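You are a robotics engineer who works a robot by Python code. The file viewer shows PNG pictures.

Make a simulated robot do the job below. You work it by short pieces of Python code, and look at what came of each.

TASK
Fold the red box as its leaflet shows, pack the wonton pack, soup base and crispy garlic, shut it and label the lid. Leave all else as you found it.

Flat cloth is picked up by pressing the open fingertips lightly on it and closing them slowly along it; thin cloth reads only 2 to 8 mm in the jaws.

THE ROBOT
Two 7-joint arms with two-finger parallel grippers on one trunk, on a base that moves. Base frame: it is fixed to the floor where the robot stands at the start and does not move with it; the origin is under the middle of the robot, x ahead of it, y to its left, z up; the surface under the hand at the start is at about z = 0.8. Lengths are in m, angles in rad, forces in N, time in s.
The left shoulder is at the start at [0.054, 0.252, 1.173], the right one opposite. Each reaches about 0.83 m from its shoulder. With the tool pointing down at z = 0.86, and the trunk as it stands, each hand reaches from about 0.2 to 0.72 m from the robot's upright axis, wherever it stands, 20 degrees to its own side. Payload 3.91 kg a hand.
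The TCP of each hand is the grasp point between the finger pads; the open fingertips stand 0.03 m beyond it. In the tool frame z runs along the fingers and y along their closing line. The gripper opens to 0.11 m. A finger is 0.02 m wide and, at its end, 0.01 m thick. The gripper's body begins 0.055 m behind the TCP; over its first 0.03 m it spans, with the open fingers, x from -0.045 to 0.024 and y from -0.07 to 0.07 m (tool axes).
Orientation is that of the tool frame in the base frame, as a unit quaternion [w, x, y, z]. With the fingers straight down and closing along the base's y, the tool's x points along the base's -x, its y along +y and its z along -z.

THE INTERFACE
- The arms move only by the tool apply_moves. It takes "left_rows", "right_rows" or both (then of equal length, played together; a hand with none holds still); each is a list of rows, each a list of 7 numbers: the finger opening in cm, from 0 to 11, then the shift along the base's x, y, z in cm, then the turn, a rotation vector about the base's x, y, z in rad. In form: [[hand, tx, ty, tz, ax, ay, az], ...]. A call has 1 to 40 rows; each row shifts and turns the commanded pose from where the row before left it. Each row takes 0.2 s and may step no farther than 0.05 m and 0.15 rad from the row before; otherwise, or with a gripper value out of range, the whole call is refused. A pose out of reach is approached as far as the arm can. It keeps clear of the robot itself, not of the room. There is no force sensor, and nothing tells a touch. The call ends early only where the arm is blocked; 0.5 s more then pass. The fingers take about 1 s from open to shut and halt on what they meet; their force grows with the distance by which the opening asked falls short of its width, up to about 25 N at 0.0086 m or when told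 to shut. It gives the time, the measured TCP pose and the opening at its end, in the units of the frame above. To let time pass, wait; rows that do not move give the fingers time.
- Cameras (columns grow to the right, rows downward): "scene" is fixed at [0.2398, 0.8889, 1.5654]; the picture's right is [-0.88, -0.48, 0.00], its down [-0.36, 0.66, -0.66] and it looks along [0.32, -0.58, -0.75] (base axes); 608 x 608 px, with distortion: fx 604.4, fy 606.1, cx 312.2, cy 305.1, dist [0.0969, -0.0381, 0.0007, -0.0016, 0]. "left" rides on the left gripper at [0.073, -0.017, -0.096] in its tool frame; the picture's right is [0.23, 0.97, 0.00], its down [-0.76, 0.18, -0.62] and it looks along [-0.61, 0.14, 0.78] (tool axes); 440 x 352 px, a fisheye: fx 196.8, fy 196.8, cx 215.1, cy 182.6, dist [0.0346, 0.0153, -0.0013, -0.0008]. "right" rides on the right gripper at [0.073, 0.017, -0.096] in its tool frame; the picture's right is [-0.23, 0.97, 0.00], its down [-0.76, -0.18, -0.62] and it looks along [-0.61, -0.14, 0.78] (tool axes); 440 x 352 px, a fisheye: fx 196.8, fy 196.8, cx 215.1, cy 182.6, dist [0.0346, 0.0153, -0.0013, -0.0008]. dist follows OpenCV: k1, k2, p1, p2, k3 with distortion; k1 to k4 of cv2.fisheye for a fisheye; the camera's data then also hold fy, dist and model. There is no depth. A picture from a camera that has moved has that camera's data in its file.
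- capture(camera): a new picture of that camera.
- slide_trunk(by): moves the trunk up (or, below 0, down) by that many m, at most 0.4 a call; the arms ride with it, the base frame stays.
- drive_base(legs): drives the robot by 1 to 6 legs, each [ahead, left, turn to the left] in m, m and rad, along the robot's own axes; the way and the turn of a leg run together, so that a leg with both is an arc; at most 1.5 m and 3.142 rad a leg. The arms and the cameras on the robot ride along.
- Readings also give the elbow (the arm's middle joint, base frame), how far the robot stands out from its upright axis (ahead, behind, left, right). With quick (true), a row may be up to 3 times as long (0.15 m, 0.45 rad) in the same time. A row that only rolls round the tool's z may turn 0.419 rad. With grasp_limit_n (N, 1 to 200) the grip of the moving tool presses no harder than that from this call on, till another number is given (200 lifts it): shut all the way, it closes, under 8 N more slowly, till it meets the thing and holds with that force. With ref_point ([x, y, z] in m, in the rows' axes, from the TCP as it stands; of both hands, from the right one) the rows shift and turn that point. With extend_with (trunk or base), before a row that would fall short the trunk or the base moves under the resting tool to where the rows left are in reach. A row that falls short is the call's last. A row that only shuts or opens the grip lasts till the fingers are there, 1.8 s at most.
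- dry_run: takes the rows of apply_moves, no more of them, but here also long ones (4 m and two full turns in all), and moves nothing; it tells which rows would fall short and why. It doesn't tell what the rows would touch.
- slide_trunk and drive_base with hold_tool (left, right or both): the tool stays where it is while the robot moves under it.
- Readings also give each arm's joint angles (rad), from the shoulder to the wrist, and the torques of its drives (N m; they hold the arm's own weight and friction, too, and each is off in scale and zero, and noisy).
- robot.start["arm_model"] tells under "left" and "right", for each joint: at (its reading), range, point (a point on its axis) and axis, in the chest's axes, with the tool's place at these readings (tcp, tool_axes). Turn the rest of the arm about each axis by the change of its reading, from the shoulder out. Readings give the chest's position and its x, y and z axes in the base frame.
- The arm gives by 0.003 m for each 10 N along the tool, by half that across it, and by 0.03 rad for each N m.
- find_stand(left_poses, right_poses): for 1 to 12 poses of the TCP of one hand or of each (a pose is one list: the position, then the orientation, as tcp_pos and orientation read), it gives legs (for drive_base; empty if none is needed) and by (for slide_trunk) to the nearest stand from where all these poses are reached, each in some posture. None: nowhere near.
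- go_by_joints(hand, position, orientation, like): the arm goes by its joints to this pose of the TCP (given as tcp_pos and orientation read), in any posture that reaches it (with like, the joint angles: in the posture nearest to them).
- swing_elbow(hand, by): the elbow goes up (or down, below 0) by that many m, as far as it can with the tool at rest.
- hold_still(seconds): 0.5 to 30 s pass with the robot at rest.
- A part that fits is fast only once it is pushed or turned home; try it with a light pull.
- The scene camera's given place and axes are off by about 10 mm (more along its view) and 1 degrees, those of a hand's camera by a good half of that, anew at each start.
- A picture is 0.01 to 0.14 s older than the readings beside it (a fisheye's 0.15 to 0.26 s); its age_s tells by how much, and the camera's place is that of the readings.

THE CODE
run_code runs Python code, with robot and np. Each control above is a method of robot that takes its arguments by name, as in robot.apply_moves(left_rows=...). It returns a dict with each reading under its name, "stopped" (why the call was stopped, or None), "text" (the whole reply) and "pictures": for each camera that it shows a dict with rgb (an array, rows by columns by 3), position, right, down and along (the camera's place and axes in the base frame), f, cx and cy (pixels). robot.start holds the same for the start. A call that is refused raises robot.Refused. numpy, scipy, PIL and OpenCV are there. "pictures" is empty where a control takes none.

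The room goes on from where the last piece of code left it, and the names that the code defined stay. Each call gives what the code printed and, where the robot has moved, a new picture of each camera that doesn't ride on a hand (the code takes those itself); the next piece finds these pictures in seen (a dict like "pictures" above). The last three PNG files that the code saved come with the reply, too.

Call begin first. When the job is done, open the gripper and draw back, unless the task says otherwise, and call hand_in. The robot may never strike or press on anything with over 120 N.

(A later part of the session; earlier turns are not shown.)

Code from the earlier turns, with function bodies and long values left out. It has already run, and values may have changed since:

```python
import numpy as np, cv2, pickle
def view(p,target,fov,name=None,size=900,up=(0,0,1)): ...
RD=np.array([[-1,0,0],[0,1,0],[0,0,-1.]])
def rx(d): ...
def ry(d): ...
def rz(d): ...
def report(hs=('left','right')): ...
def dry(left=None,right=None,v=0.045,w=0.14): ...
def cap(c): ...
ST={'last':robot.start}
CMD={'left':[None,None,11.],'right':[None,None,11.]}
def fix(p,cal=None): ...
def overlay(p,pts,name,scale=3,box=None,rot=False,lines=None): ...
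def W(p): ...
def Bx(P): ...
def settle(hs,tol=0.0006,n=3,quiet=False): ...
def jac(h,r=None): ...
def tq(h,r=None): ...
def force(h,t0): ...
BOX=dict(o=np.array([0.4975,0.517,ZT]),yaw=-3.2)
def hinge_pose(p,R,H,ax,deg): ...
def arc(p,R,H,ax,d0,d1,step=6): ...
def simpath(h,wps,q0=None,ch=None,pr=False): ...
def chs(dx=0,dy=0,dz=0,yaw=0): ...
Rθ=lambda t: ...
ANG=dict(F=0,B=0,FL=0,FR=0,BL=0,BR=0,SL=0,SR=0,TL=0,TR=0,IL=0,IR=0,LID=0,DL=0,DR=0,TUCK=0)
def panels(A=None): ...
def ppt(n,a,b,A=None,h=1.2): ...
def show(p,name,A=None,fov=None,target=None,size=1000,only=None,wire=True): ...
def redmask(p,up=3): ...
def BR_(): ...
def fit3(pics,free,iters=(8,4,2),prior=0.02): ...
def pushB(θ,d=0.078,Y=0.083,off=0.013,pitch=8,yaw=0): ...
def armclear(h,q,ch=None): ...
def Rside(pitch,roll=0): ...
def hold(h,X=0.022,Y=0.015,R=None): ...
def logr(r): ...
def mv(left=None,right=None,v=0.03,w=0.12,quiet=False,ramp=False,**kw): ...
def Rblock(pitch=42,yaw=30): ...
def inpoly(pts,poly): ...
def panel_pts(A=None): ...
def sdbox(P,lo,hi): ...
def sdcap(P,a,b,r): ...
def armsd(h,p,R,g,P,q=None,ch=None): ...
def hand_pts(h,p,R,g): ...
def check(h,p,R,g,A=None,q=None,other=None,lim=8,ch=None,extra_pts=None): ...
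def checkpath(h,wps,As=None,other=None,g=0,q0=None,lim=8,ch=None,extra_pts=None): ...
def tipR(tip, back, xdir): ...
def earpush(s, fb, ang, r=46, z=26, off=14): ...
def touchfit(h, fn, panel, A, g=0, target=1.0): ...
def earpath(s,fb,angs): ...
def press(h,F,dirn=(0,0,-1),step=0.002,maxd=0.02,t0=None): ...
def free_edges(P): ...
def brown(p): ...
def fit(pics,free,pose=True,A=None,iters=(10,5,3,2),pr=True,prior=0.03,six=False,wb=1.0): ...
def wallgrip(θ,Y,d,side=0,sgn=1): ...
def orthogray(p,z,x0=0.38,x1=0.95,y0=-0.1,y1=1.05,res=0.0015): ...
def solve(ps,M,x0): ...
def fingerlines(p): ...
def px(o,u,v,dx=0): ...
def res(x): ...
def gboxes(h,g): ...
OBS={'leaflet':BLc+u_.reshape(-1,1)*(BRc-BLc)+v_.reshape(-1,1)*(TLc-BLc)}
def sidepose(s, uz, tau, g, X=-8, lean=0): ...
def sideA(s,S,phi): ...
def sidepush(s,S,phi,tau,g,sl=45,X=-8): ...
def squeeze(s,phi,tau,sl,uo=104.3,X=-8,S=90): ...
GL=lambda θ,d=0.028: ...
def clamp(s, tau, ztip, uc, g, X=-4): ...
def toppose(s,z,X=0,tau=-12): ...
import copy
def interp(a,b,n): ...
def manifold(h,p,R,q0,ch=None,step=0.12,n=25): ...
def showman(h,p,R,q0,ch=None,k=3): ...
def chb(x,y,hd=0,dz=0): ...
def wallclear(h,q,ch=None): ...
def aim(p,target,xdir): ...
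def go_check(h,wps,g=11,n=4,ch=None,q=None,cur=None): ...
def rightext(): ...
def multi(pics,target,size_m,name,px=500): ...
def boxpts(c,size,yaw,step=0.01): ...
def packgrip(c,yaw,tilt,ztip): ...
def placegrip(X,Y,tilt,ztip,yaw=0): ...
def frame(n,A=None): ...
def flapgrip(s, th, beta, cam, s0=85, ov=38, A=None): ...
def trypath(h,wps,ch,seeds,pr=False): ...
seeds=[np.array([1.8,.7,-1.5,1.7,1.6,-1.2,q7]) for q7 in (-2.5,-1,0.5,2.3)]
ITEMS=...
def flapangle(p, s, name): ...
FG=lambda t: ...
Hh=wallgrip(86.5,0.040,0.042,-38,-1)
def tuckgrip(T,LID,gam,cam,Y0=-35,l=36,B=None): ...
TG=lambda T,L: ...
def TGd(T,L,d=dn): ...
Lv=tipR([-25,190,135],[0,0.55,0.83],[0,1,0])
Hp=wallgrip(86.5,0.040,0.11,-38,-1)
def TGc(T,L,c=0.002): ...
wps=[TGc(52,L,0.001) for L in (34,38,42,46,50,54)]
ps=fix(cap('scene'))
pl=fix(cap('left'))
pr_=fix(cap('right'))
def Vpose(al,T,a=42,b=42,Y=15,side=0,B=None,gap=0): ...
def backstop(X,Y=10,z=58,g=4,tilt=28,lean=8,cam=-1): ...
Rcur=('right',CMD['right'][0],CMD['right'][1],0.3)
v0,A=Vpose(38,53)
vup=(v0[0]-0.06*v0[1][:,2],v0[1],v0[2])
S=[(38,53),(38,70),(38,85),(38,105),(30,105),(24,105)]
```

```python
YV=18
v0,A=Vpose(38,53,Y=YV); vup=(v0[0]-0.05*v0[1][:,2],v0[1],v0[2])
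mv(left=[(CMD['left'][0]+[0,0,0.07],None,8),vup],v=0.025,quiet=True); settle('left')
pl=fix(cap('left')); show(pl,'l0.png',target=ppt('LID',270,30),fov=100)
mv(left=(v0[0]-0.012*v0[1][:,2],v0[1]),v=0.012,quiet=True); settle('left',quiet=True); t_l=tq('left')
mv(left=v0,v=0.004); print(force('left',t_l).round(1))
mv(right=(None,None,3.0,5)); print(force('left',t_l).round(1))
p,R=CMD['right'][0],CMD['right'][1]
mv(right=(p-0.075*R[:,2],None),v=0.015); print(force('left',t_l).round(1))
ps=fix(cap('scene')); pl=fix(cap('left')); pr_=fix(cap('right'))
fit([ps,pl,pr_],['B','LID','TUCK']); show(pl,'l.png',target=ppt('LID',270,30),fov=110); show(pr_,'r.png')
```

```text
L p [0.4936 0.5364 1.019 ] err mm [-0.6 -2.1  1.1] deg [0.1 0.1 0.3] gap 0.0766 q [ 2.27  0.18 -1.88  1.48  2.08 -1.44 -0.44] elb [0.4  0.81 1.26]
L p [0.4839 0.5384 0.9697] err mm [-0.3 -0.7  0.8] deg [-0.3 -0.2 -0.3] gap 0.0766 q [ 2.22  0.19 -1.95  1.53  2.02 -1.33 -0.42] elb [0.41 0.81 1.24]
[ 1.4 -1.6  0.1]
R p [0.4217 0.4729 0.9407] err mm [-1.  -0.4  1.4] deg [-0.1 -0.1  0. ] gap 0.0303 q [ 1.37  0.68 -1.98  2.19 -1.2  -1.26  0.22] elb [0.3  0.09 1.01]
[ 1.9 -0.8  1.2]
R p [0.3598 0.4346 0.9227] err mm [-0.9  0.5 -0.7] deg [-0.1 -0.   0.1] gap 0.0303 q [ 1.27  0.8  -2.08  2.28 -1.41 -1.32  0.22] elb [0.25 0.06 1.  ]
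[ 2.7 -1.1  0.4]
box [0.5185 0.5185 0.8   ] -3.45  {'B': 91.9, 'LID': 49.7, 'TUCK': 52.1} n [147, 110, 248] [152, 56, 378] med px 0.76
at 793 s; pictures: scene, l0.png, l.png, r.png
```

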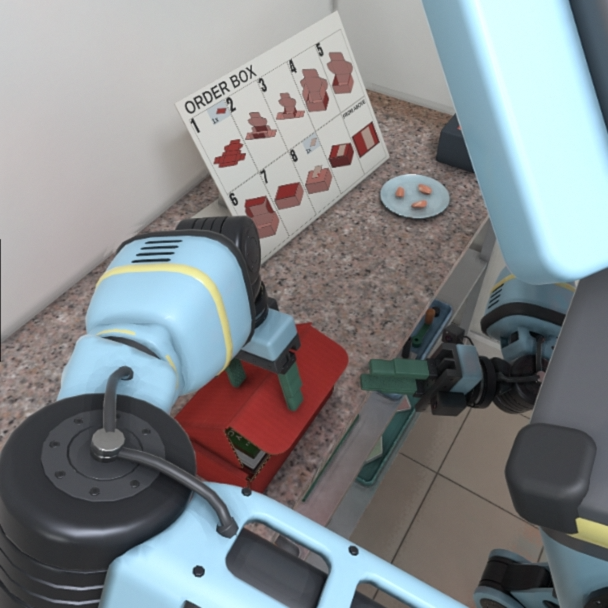

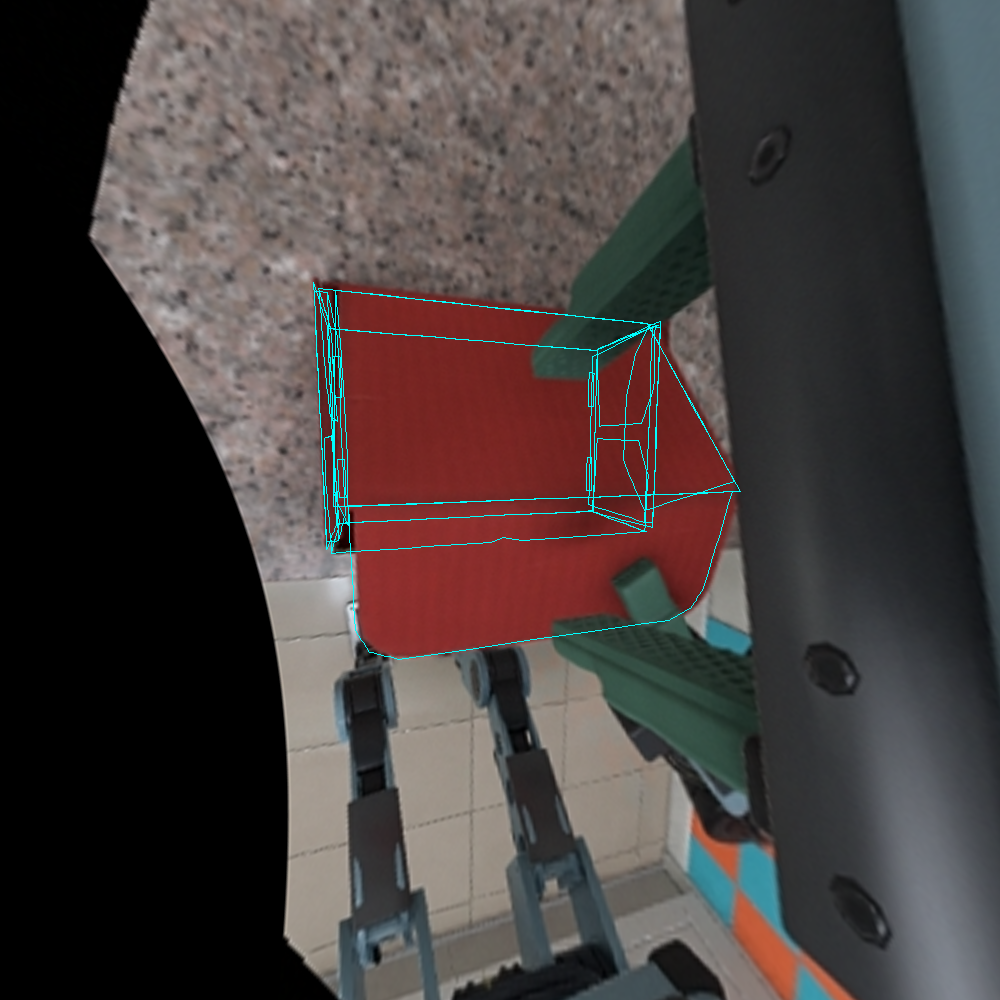

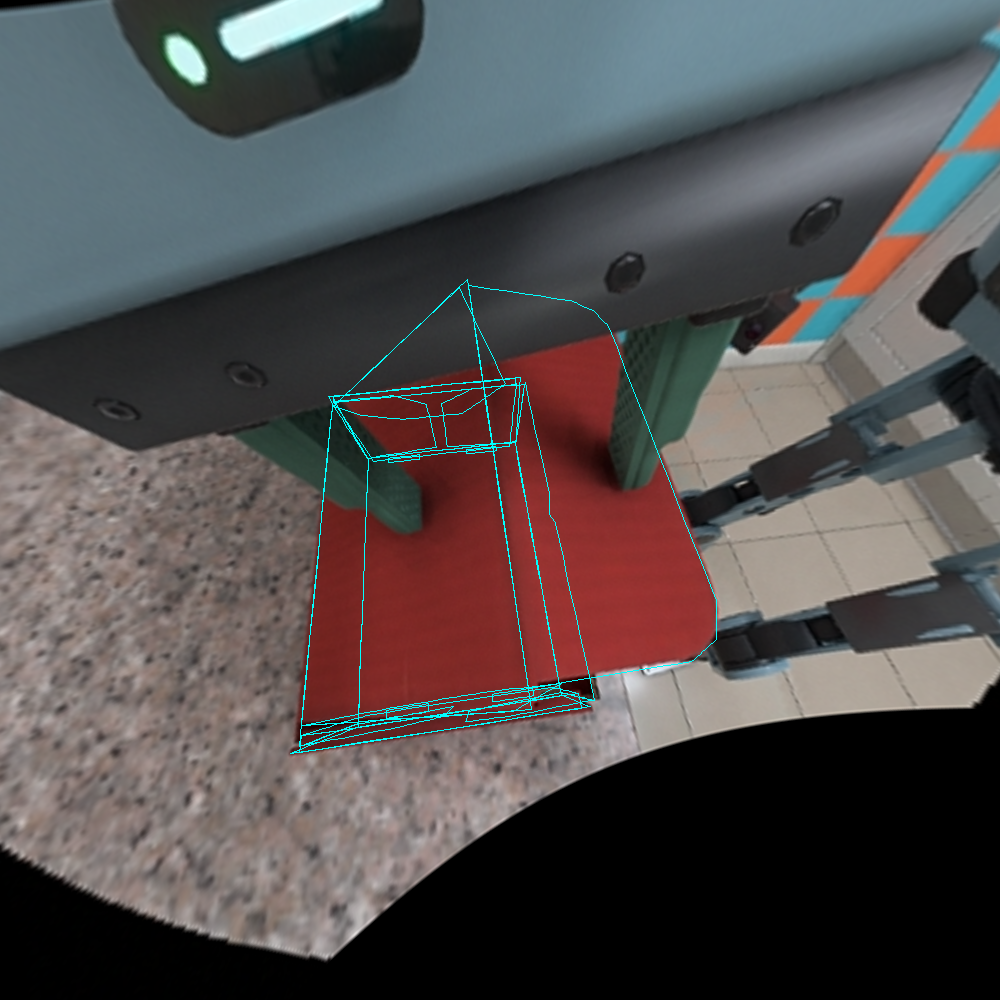

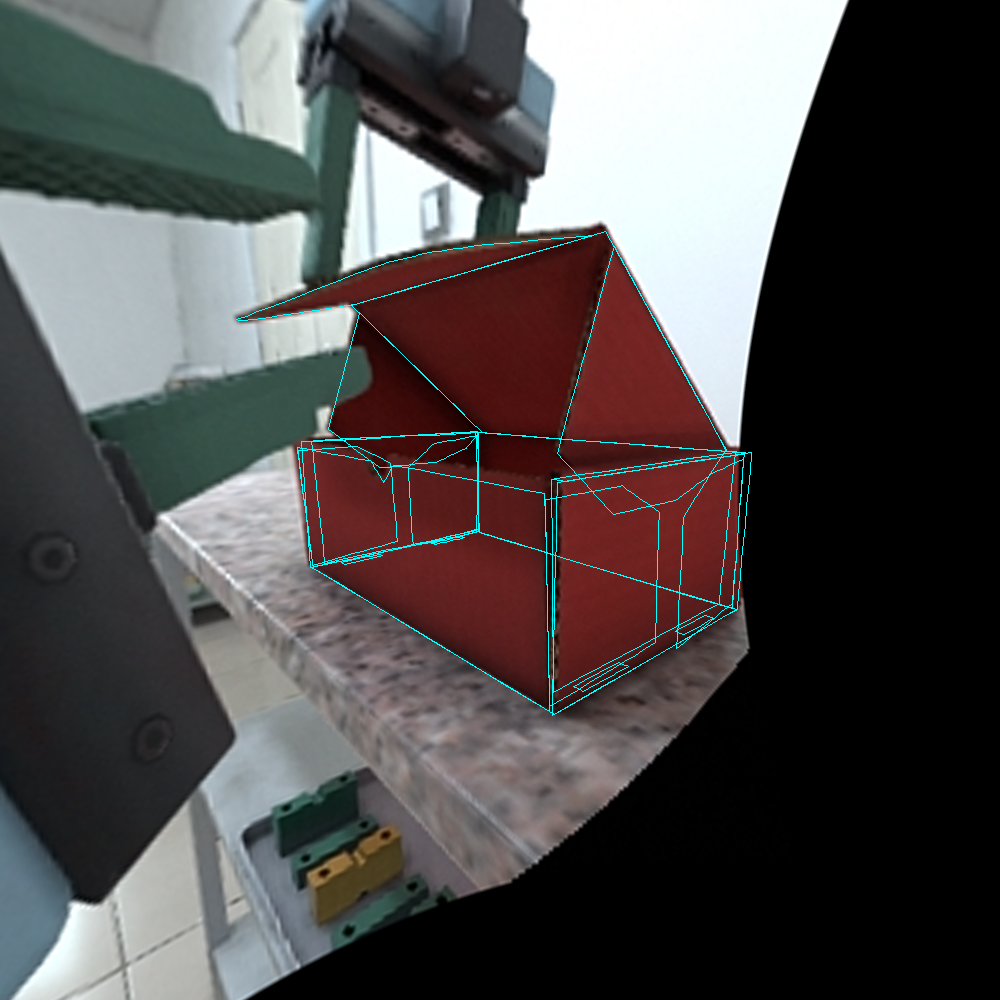

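```python
BOX['o']=np.array([0.5165,0.5190,0.8]); BOX['yaw']=-3.5; ANG.update(B=91.3,LID=50.4,TUCK=52.5)
Lcur=('left',CMD['left'][0],CMD['left'][1],CMD['left'][2])
bs=backstop(67,Y=12,cam=1); bs1=backstop(85,Y=12,cam=1); bs2=(W([0.105,-0.10,0.16]),bs[1],4)
route=[(np.array([0.41,0.32,0.97]),rz(35)@ry(-65)@RD),(np.array([0.47,0.29,1.0]),rz(60)@ry(-25)@RD),(np.array([0.53,0.31,1.0]),rx(20)@rz(120)@RD),(np.array([0.58,0.35,0.98]),bs[1]),bs2,bs1,bs]
cur=CMD['right'][:2]; P=[]
for wp in route: P+=interp(cur,wp,2); cur=wp
checkpath('right',P,other=Lcur,g=4,extra_pts=OBS,lim=25)
dry(right=route)
```

```text
0 q [ 0.9  1.1 -1.5  2.5 -1.  -1.   0.8] m 0.05 ERR 0.021 []
1 q [ 1.   1.4 -1.1  2.5  0.1 -0.5  1.1] m 0.05 ERR 0.033 []
2 q [ 1.5  1.3 -1.3  2.4  1.1 -0.8  0.3] m 0.10  []
3 q [ 1.7  1.1 -1.3  2.1  1.5 -1.3 -0.1] m 0.37  []
4 q [ 1.7  1.  -1.3  2.   1.6 -1.3 -0.7] m 0.56  []
5 q [ 1.8  0.9 -1.3  1.8  1.7 -1.4 -1.2] m 0.56  []
6 q [ 1.8  0.8 -1.3  1.6  1.8 -1.4 -1.8] m 0.58  []
7 q [ 1.7  0.7 -1.2  1.4  1.8 -1.5 -2.4] m 0.53  []
8 q [ 1.7  0.6 -1.2  1.3  1.8 -1.5 -2.4] m 0.54  []
9 q [ 1.7  0.4 -1.2  1.2  1.7 -1.5 -2.4] m 0.55  []
10 q [ 1.7  0.3 -1.3  1.1  1.7 -1.4 -2.4] m 0.57  ['B/tip+ 24', 'LID/tip+ 24', 'OTHER/body 40']
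11 q [ 1.6  0.2 -1.3  1.   1.6 -1.3 -2.4] m 0.56  ['B/tip+ 20', 'B/tip- 21', 'B/fin+ 24', 'LID/tip- 21', 'LID/fin+ 25', 'OTHER/body 41', 'OTHER/motor 39', 'OTHER/flange 35']
12 q [ 1.6  0.2 -1.3  1.   1.6 -1.3 -2.4] m 0.59  ['B/tip+ 11', 'B/tip- 12', 'B/fin+ 15', 'B/fin- 22', 'B/body 25', 'LID/tip+ 16', 'LID/tip- 13', 'LID/fin+ 16', 'LID/fin- 22', 'LID/body 24', 'DR/body 24', 'OTHER/body 32', 'OTHER/motor 35', 'OTHER/flange 27', 'OTHER/wrist 48']
13 q [ 1.6  0.2 -1.3  1.1  1.6 -1.3 -2.4] m 0.63  ['B/tip+ 2', 'B/tip- 3', 'B/fin+ 6', 'B/fin- 17', 'B/body 23', 'LID/tip+ 8', 'LID/tip- 4', 'LID/fin+ 7', 'LID/fin- 16', 'LID/body 18', 'DR/body 18', 'SR/body 25', 'TR/body 23', 'IR/body 23', 'OTHER/body 23', 'OTHER/motor 33', 'OTHER/flange 21', 'OTHER/wrist 44']
right hand would fall short: row 1, 2, 3 (row 1: joint 4 at its end (1 is at the shoulder); short by 0.075 m and 1.03 rad; another posture of the arm reaches the last pose; with extend_with the robot looks for a place from which the rows are in reach)
at 793 s; pictures: scene
```

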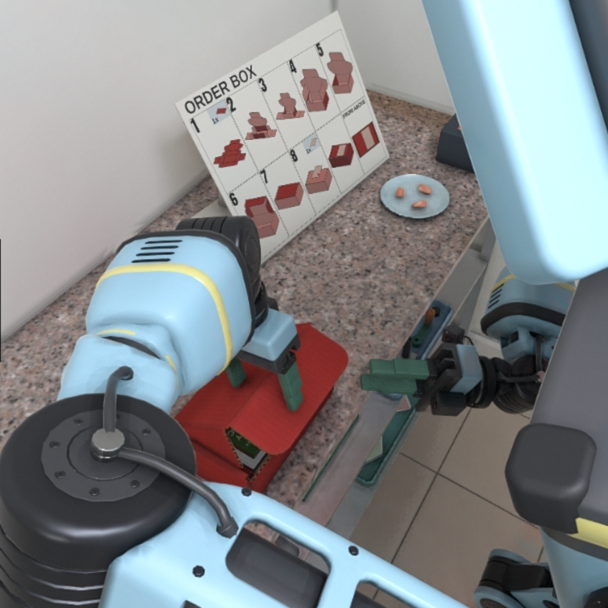

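```python
R0=CMD['right'][1]
route=[(np.array([0.385,0.35,0.935]),R0),(np.array([0.50,0.30,0.96]),R0),(np.array([0.54,0.30,0.98]),rz(40)@ry(-60)@RD),(np.array([0.52,0.30,1.0]),rz(65)@ry(-25)@RD),(np.array([0.53,0.31,1.0]),rx(20)@rz(120)@RD),(np.array([0.58,0.35,0.98]),bs[1]),bs2,bs1,bs]
cur=CMD['right'][:2]; P=[]
for wp in route[:6]: P+=interp(cur,wp,2); cur=wp
checkpath('right',P,other=Lcur,g=4,extra_pts=OBS,lim=30)
dry(right=route)
```

```text
0 q [ 1.1  1.  -1.9  2.3 -1.5 -1.1  0.3] m 0.22  []
1 q [ 1.   1.1 -1.7  2.3 -1.6 -1.   0.5] m 0.22  []
2 q [ 1.1  1.2 -1.6  2.2 -1.5 -0.9  0.6] m 0.31  []
3 q [ 1.1  1.2 -1.4  2.1 -1.6 -0.8  0.8] m 0.43  []
4 q [ 1.2  1.2 -1.3  2.3 -0.5 -0.6  0.8] m 0.26  []
5 q [ 1.6  1.2 -1.5  2.1  0.9 -0.4  0.6] m 0.38  []
6 q [ 1.9  1.2 -1.6  2.1  1.5 -0.8 -0. ] m 0.46  []
7 q [ 1.9  1.  -1.5  1.9  1.7 -1.2 -0.3] m 0.58  []
8 q [ 1.9  1.  -1.4  1.8  1.7 -1.3 -0.8] m 0.67  []
9 q [ 1.9  0.9 -1.4  1.8  1.8 -1.4 -1.3] m 0.61  []
10 q [ 1.8  0.8 -1.4  1.6  1.8 -1.4 -1.8] m 0.62  []
11 q [ 1.7  0.7 -1.3  1.4  1.8 -1.5 -2.4] m 0.55  []
every row is in reach
at 793 s; pictures: scene
```

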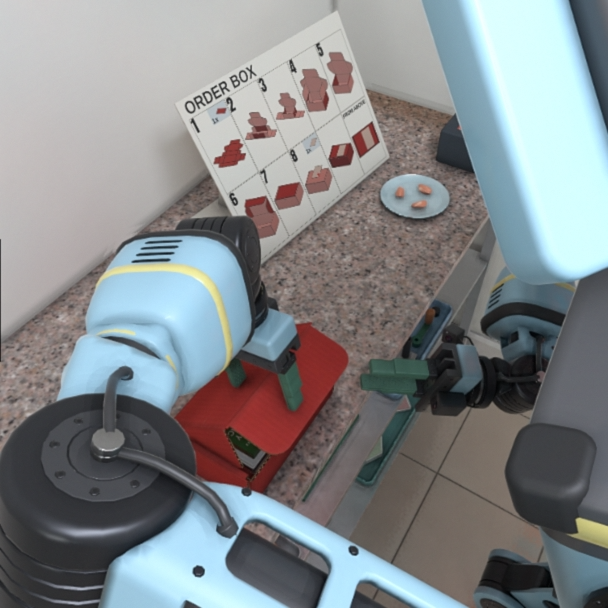

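```python
mv(right=route[:3],v=0.02,w=0.07,quiet=True)
mv(right=route[3]+(4,),v=0.02,w=0.08); pr1=fix(cap('right'))
mv(right=route[4:7],v=0.02,w=0.12,quiet=True)
mv(right=bs1,v=0.015,quiet=True); settle('right'); report(['left'])
ps=fix(cap('scene')); pl=fix(cap('left')); pr_=fix(cap('right'))
fit([ps,pl,pr1,pr_],['F','B','LID','TUCK']); show(pr1,'r1.png'); show(pr_,'r.png',target=W([0.066,0,0.06]),fov=100)
```

```text
R p [0.5183 0.3004 1.0009] err mm [-1.7  0.4  0.9] deg [ 0.1 -0.1  0.4] gap 0.0405 q [ 2.42  0.95 -2.14  1.94  1.88 -0.88 -0.32] elb [0.28 0.02 1.25]
R p [0.6162 0.5117 0.8839] err mm [ 0.9  0.7 -0.3] deg [ 0.3 -0.1 -0.2] gap 0.0405 q [ 1.85  0.2  -1.79  0.98  2.11 -1.08 -2.53] elb [0.4  0.24 1.13]
L p [0.4842 0.5385 0.97  ] err mm [-0.  -0.6  1.1] deg [-0.2 -0.3 -0.2] gap 0.0768 q [ 2.21  0.18 -1.95  1.53  2.02 -1.33 -0.42] elb [0.41 0.81 1.24]
box [0.5166 0.5175 0.8   ] -3.4  {'F': 86.3, 'B': 91.5, 'LID': 51.2, 'TUCK': 52.6} n [146, 112, 209, 99] [153, 57, 68, 167] med px 0.68
at 812 s; pictures: scene, r1.png, r.png
```

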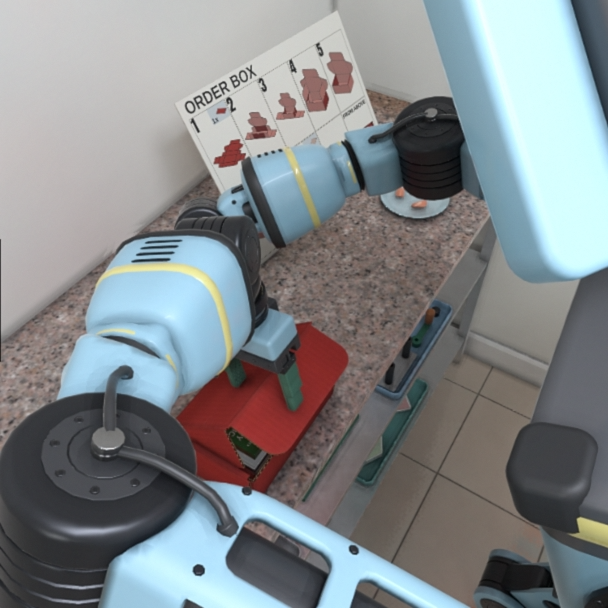

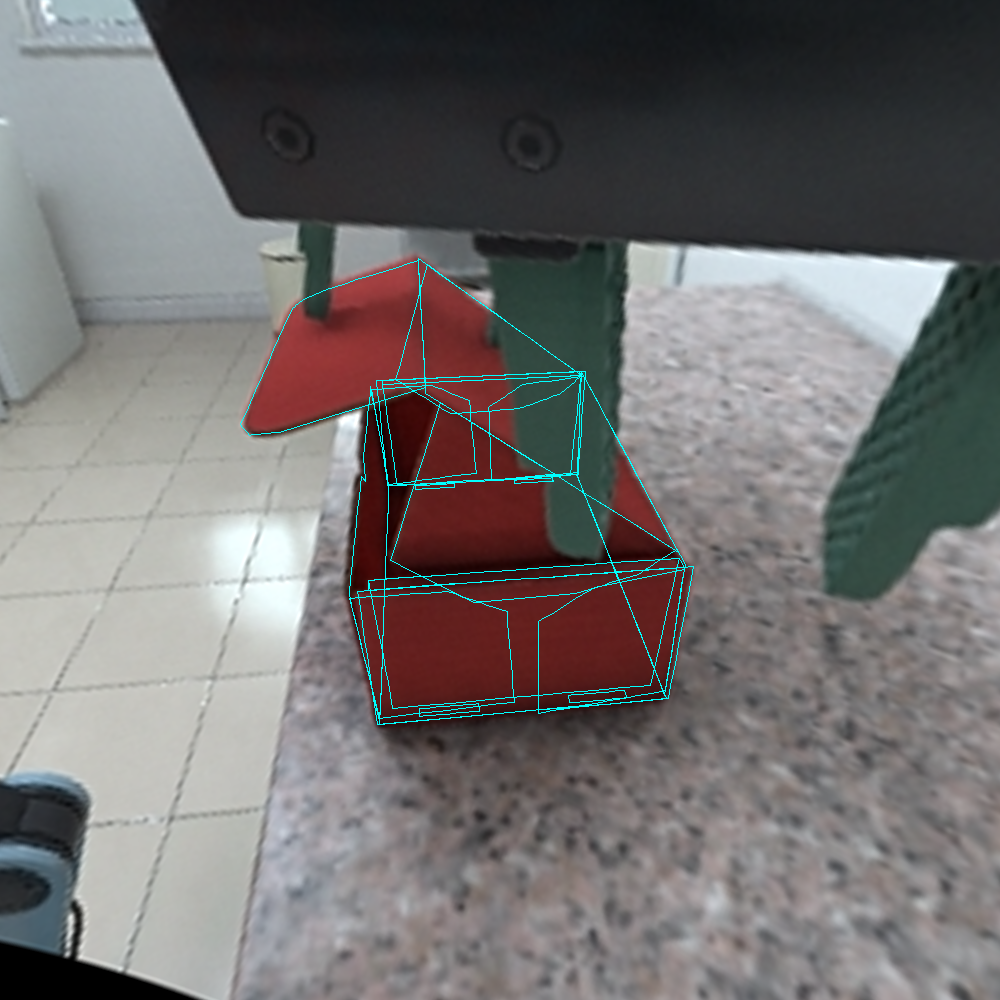

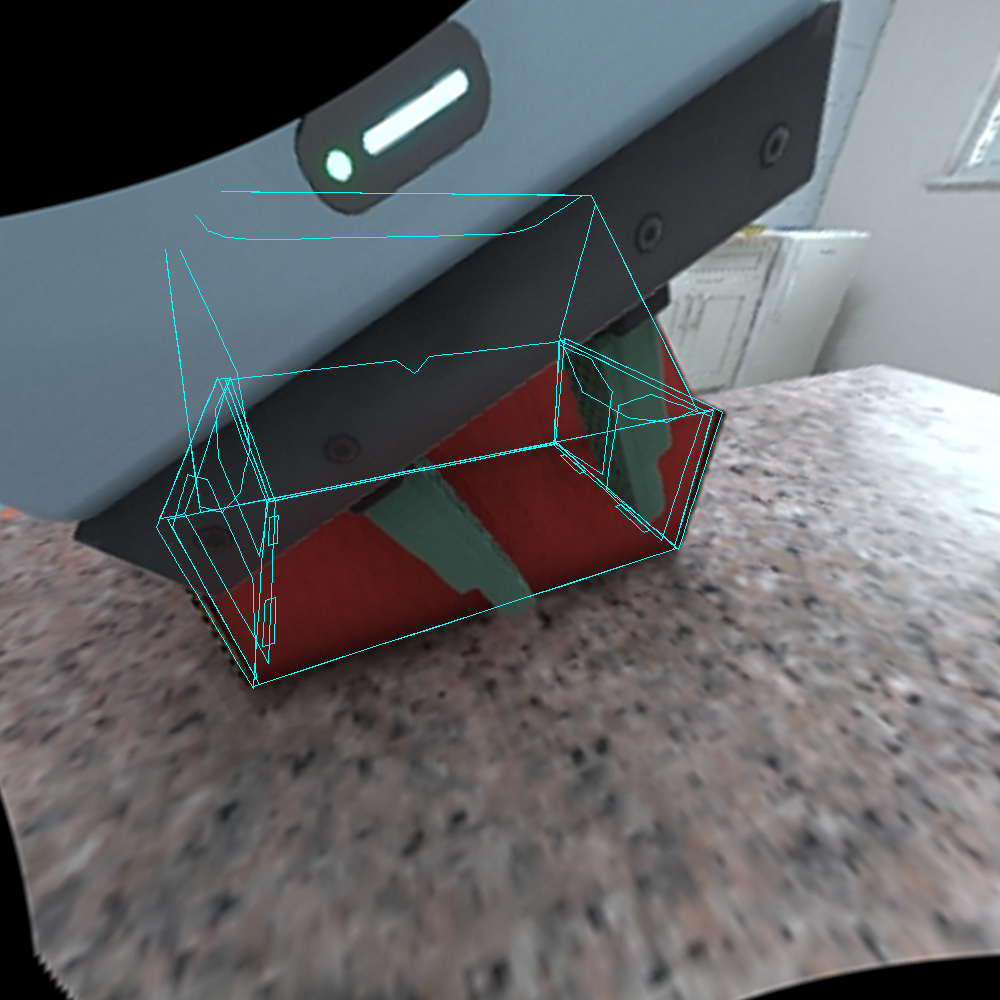

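```python
BOX['o']=np.array([0.5165,0.5183,0.8]); BOX['yaw']=-3.45; ANG.update(B=91.4,F=86.4)
mv(right=backstop(66,Y=13,cam=1),v=0.005,quiet=True); settle('right'); t_r=tq('right'); t_l=tq('left')
for T in (60,68,76,84,92,100):
    v,A=Vpose(37.5,T,Y=YV+1); mv(left=v,v=0.004,w=0.04,ramp=True,quiet=True)
    print(T,'gap %.1f/%.1f'%(ST['last']['left_finger_gap']*1000,v[2]*10),'L',force('left',t_l).round(1),'R',force('right',t_r).round(1))
report()
ps=fix(cap('scene')); pl=fix(cap('left')); pr_=fix(cap('right')); B0=copy.deepcopy(BOX)
fit([ps,pl,pr_],['F','B','LID','TUCK'],A=A); show(pl,'l.png',target=W([-0.05,0.05,0.09]),fov=90); show(pl,'l2.png',target=W([-0.05,0.05,0.09]),fov=90,wire=False); show(ps,'s.png',target=W([-0.04,0.03,0.08]),fov=22)
print('tip',(Bx(ppt('TUCK',342,0))*1000).round(1),'wall top',(Bx(ppt('F',-141,50))*1000).round(1))
```

```text
R p [0.5963 0.5123 0.8846] err mm [-0.1 -0.2  0.4] deg [-0.   0.3 -0.3] gap 0.0405 q [ 1.87  0.26 -1.8   1.12  2.07 -1.03 -2.44] elb [0.4  0.21 1.13]
60 gap 73.8/74.0 L [-1.2  0.5  0.6] R [-0.5  0.4  0.8]
68 gap 71.1/71.1 L [-1.9  0.2  0.2] R [ 1.1  0.6 -0.3]
76 gap 68.6/67.8 L [-3.3  2.3  1.8] R [ 0.2 -0.4  0.5]
84 gap 64.2/64.2 L [-4.   2.2  2.8] R [ 0.4 -0.4  0.9]
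92 gap 61.0/60.2 L [-4.   0.5  2. ] R [ 2.4  1.  -1.3]
100 gap 56.2/56.0 L [-4.9  0.9  3.7] R [1.6 0.9 0.3]
L p [0.4802 0.5386 0.9552] err mm [-1.9 -0.8  0.6] deg [-0.3  0.4 -0.4] gap 0.0562 q [ 2.34  0.2  -2.07  1.85  1.59 -1.07 -0.01] elb [0.4  0.82 1.27]
R p [0.5963 0.5124 0.8848] err mm [-0.1 -0.1  0.6] deg [-0.   0.1 -0.2] gap 0.0405 q [ 1.87  0.26 -1.8   1.12  2.07 -1.03 -2.44] elb [0.4  0.21 1.13]
box [0.5158 0.5176 0.8   ] -3.04  {'F': 87.5, 'B': 91.2, 'LID': 54.4, 'TUCK': 108.9} n [95, 121, 112] [299, 221, 258] med px 0.99
tip [-58.8   0.   81.1] wall top [-69.2  50.   76.1]
at 819 s; pictures: scene, l.png, l2.png, s.png
```

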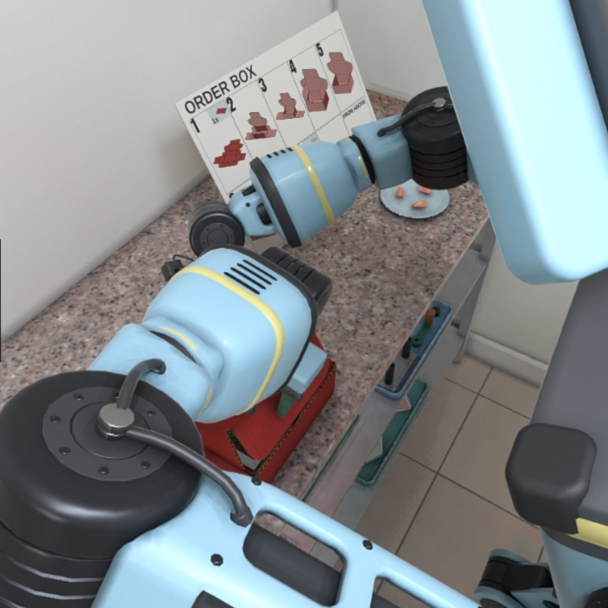

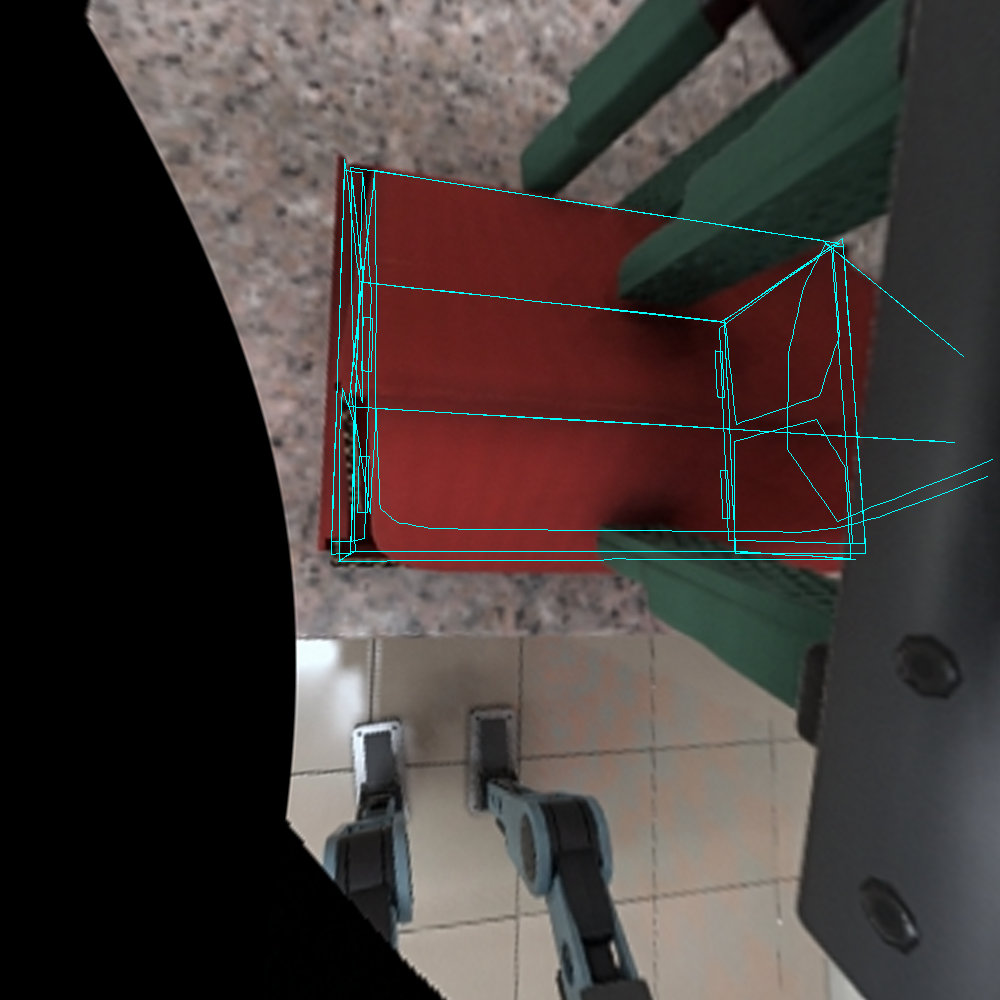

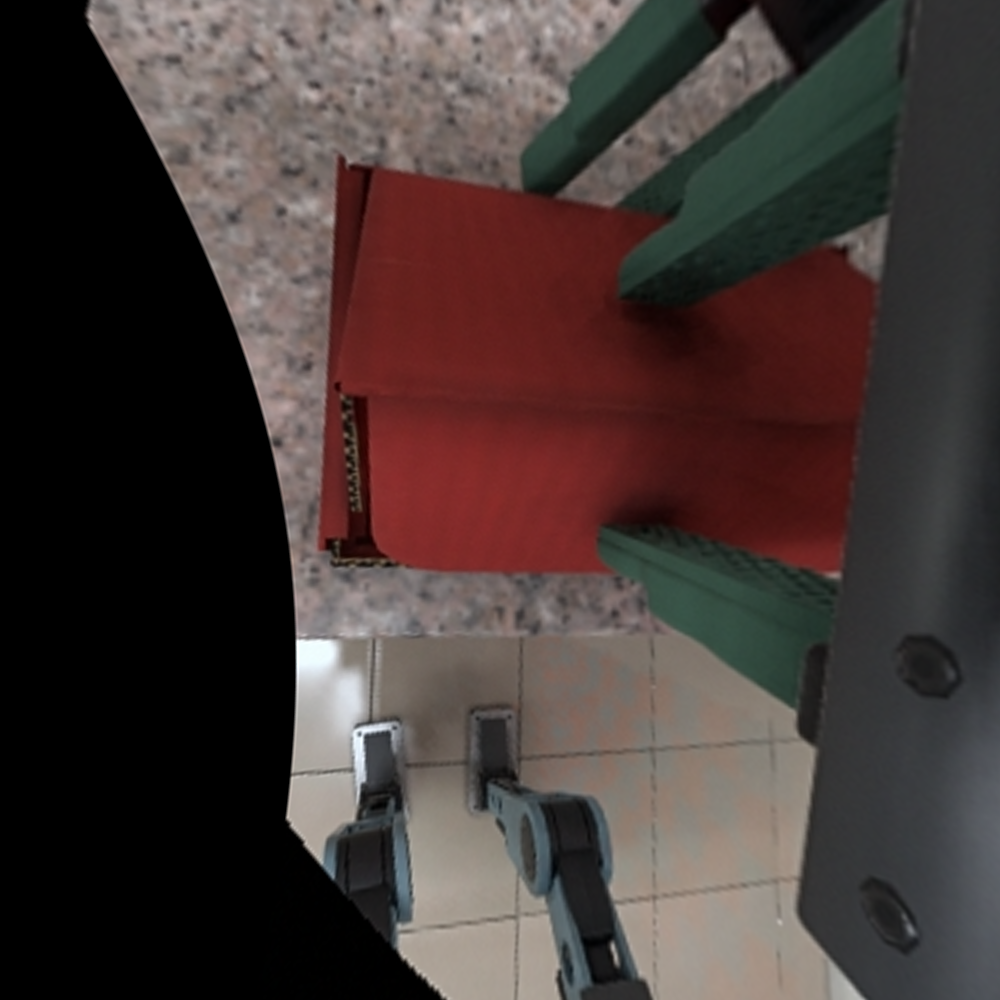

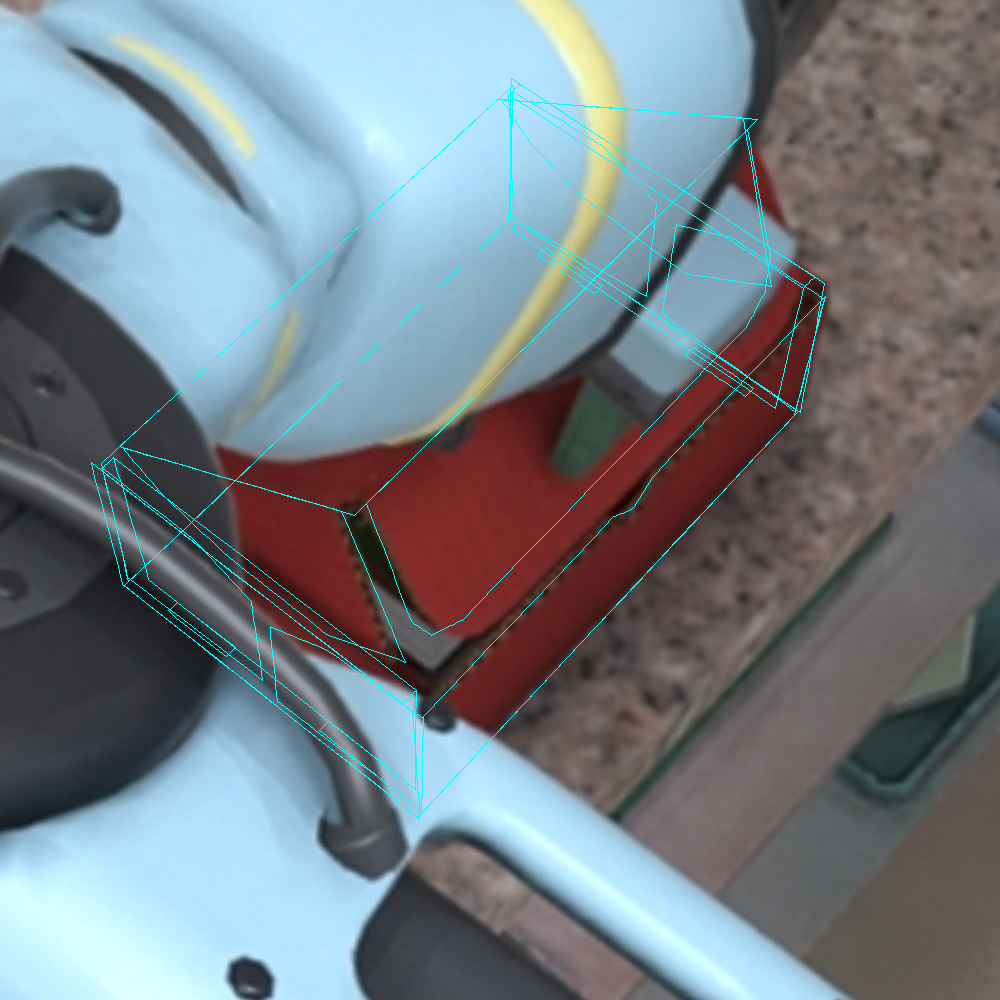

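```python
BOX.update(B0); ANG.update(B=91.4,F=86.4,LID=51.1)
print('cam',(Bx(pl['position'])*1000).round(0))
for T in (104,108):
    v,A=Vpose(37.5,T,Y=YV+1); mv(left=v,v=0.003,w=0.04,ramp=True,quiet=True)
    print(T,'gap %.1f/%.1f'%(ST['last']['left_finger_gap']*1000,v[2]*10),'L',force('left',t_l).round(1),'R',force('right',t_r).round(1))
report()
def tuckview(name,Ts=(95,100,105,110),LID=None):
    pl=fix(cap('left')); v=view(pl,W([-0.06,0.06,0.08]),55,size=1000,up=BR_()@[1,0,0]); A={} if LID is None else {'LID':LID}
    L=[np.array([ppt('TUCK',342,y,dict(A,TUCK=T)) for y in (70,45)]) for T in Ts]+[np.array([ppt('F',-141,y) for y in (100,90)]),np.array([ppt('LID',270,y,A) for y in (92,70)])]
    overlay(v,None,name,1,lines=L); print('cam',(Bx(pl['position'])*1000).round(0)); return v
vv=tuckview('l.png'); ps=fix(cap('scene')); show(ps,'s.png',target=W([-0.04,0.03,0.08]),fov=22,wire=False)
```

```text
cam [-67.  82. 245.]
104 gap 54.3/53.8 L [-4.9  2.   3.9] R [ 1.1 -0.4  0.5]
108 gap 52.1/51.5 L [-5.2  1.9  4.5] R [ 1.4 -0.   0.5]
L p [0.4822 0.5389 0.9539] err mm [-0.6 -0.5  1.1] deg [-0.2  0.3 -0.5] gap 0.0521 q [ 2.35  0.19 -2.09  1.89  1.5  -1.05  0.07] elb [0.39 0.81 1.28]
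R p [0.5963 0.5125 0.8848] err mm [-0.1 -0.   0.6] deg [-0.   0.1 -0.2] gap 0.0405 q [ 1.87  0.26 -1.8   1.12  2.07 -1.03 -2.44] elb [0.4  0.21 1.13]
cam [-72.  81. 242.]
at 821 s; pictures: scene, l.png, s.png
```

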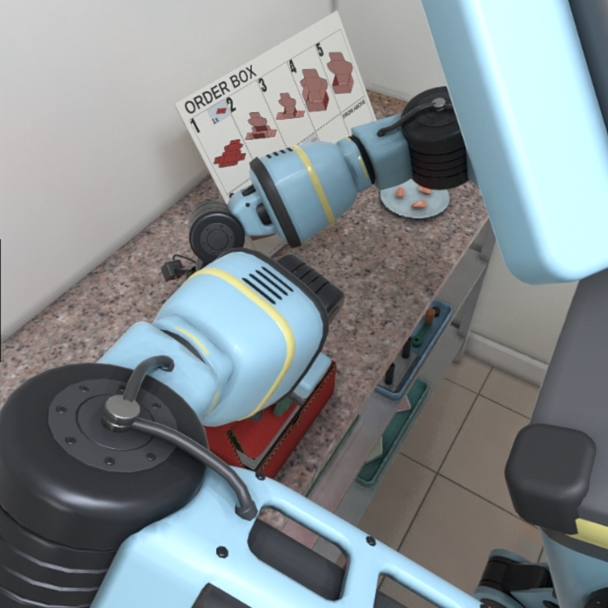

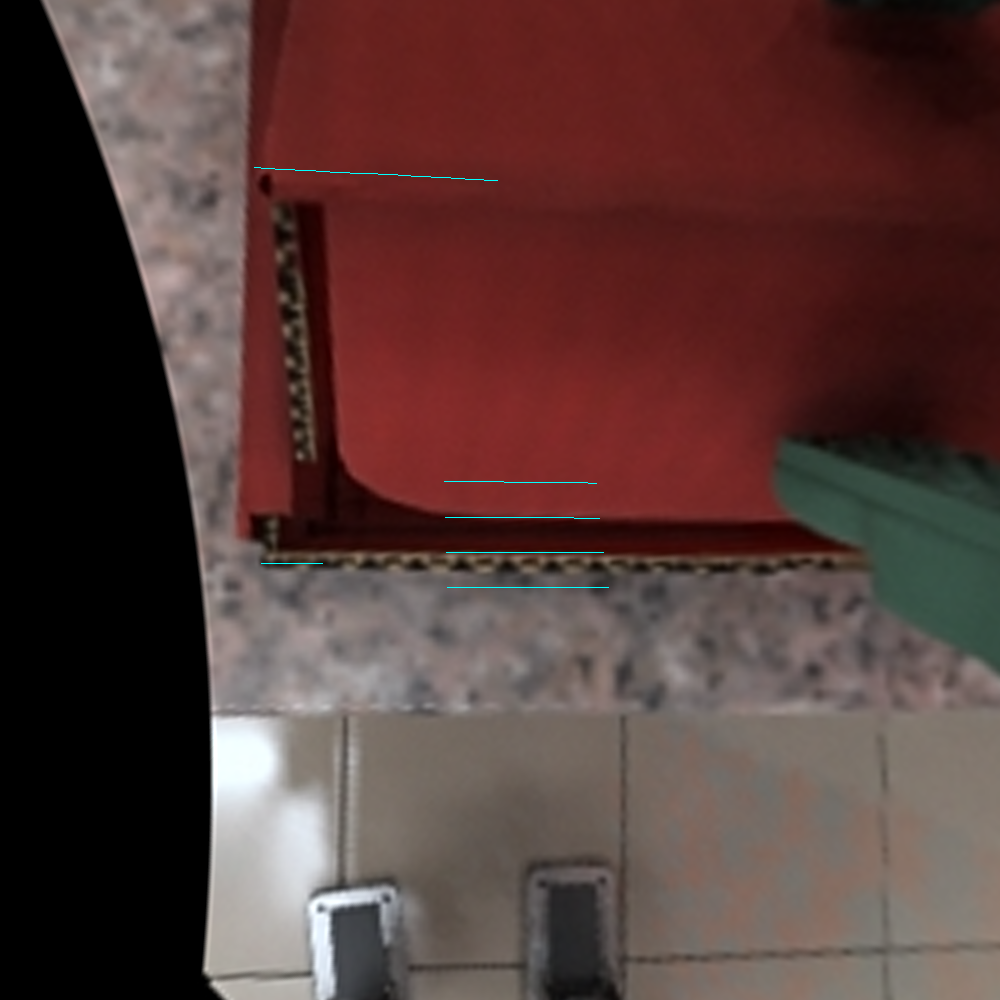

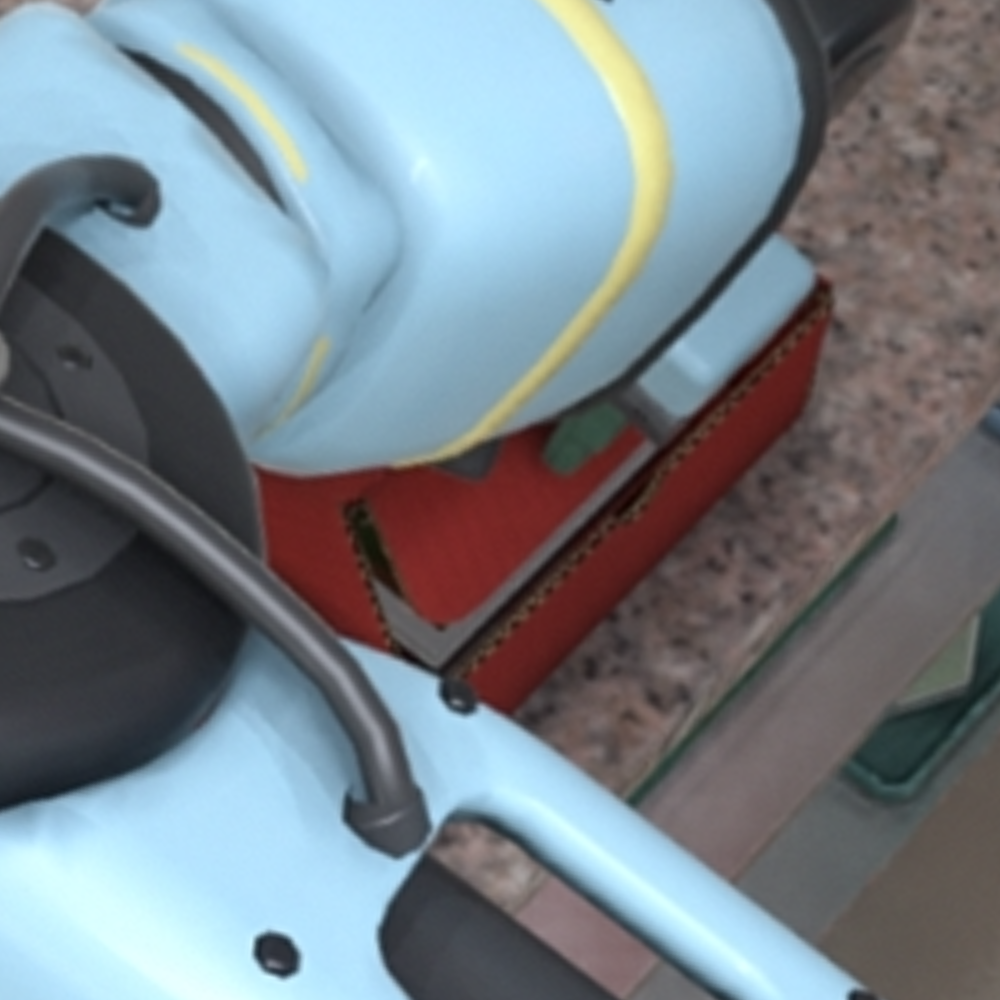

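```python
for al in (35,32,29,26,24):
    v,A=Vpose(al,107.5,Y=YV+1); mv(left=v,v=0.003,w=0.03,ramp=True,quiet=True)
    print(al,'gap %.1f/%.1f'%(ST['last']['left_finger_gap']*1000,v[2]*10),'L',force('left',t_l).round(1),'R',force('right',t_r).round(1))
report(['left']); ANG.update(LID=A['LID'],TUCK=104)
vv=tuckview('l.png'); ps=fix(cap('scene')); show(ps,'s.png',target=W([-0.04,0.03,0.08]),fov=22,wire=True,only=['TUCK','F'])
```

```text
35 gap 52.2/51.8 L [-3.7  0.7  3.8] R [1.2 0.4 0.1]
32 gap 52.0/51.8 L [-4.8 -0.1  4.9] R [ 3.8  1.6 -0.8]
29 gap 52.3/51.8 L [-2.5  1.3  7.9] R [1.4 0.1 0.7]
26 gap 52.3/51.8 L [-2.  -0.2  6.5] R [ 2.3  0.4 -0.4]
24 gap 52.0/51.8 L [-2.3  0.4  6.3] R [1.8 0.2 0.1]
L p [0.4689 0.539  0.9272] err mm [ 0.6 -1.2 -0.5] deg [ 0.2 -0.1 -0.4] gap 0.0520 q [ 2.31  0.12 -2.18  2.04  1.08 -1.09  0.47] elb [0.4  0.79 1.27]
cam [-106.   82.  205.]
at 825 s; pictures: scene, l.png, s.png
```

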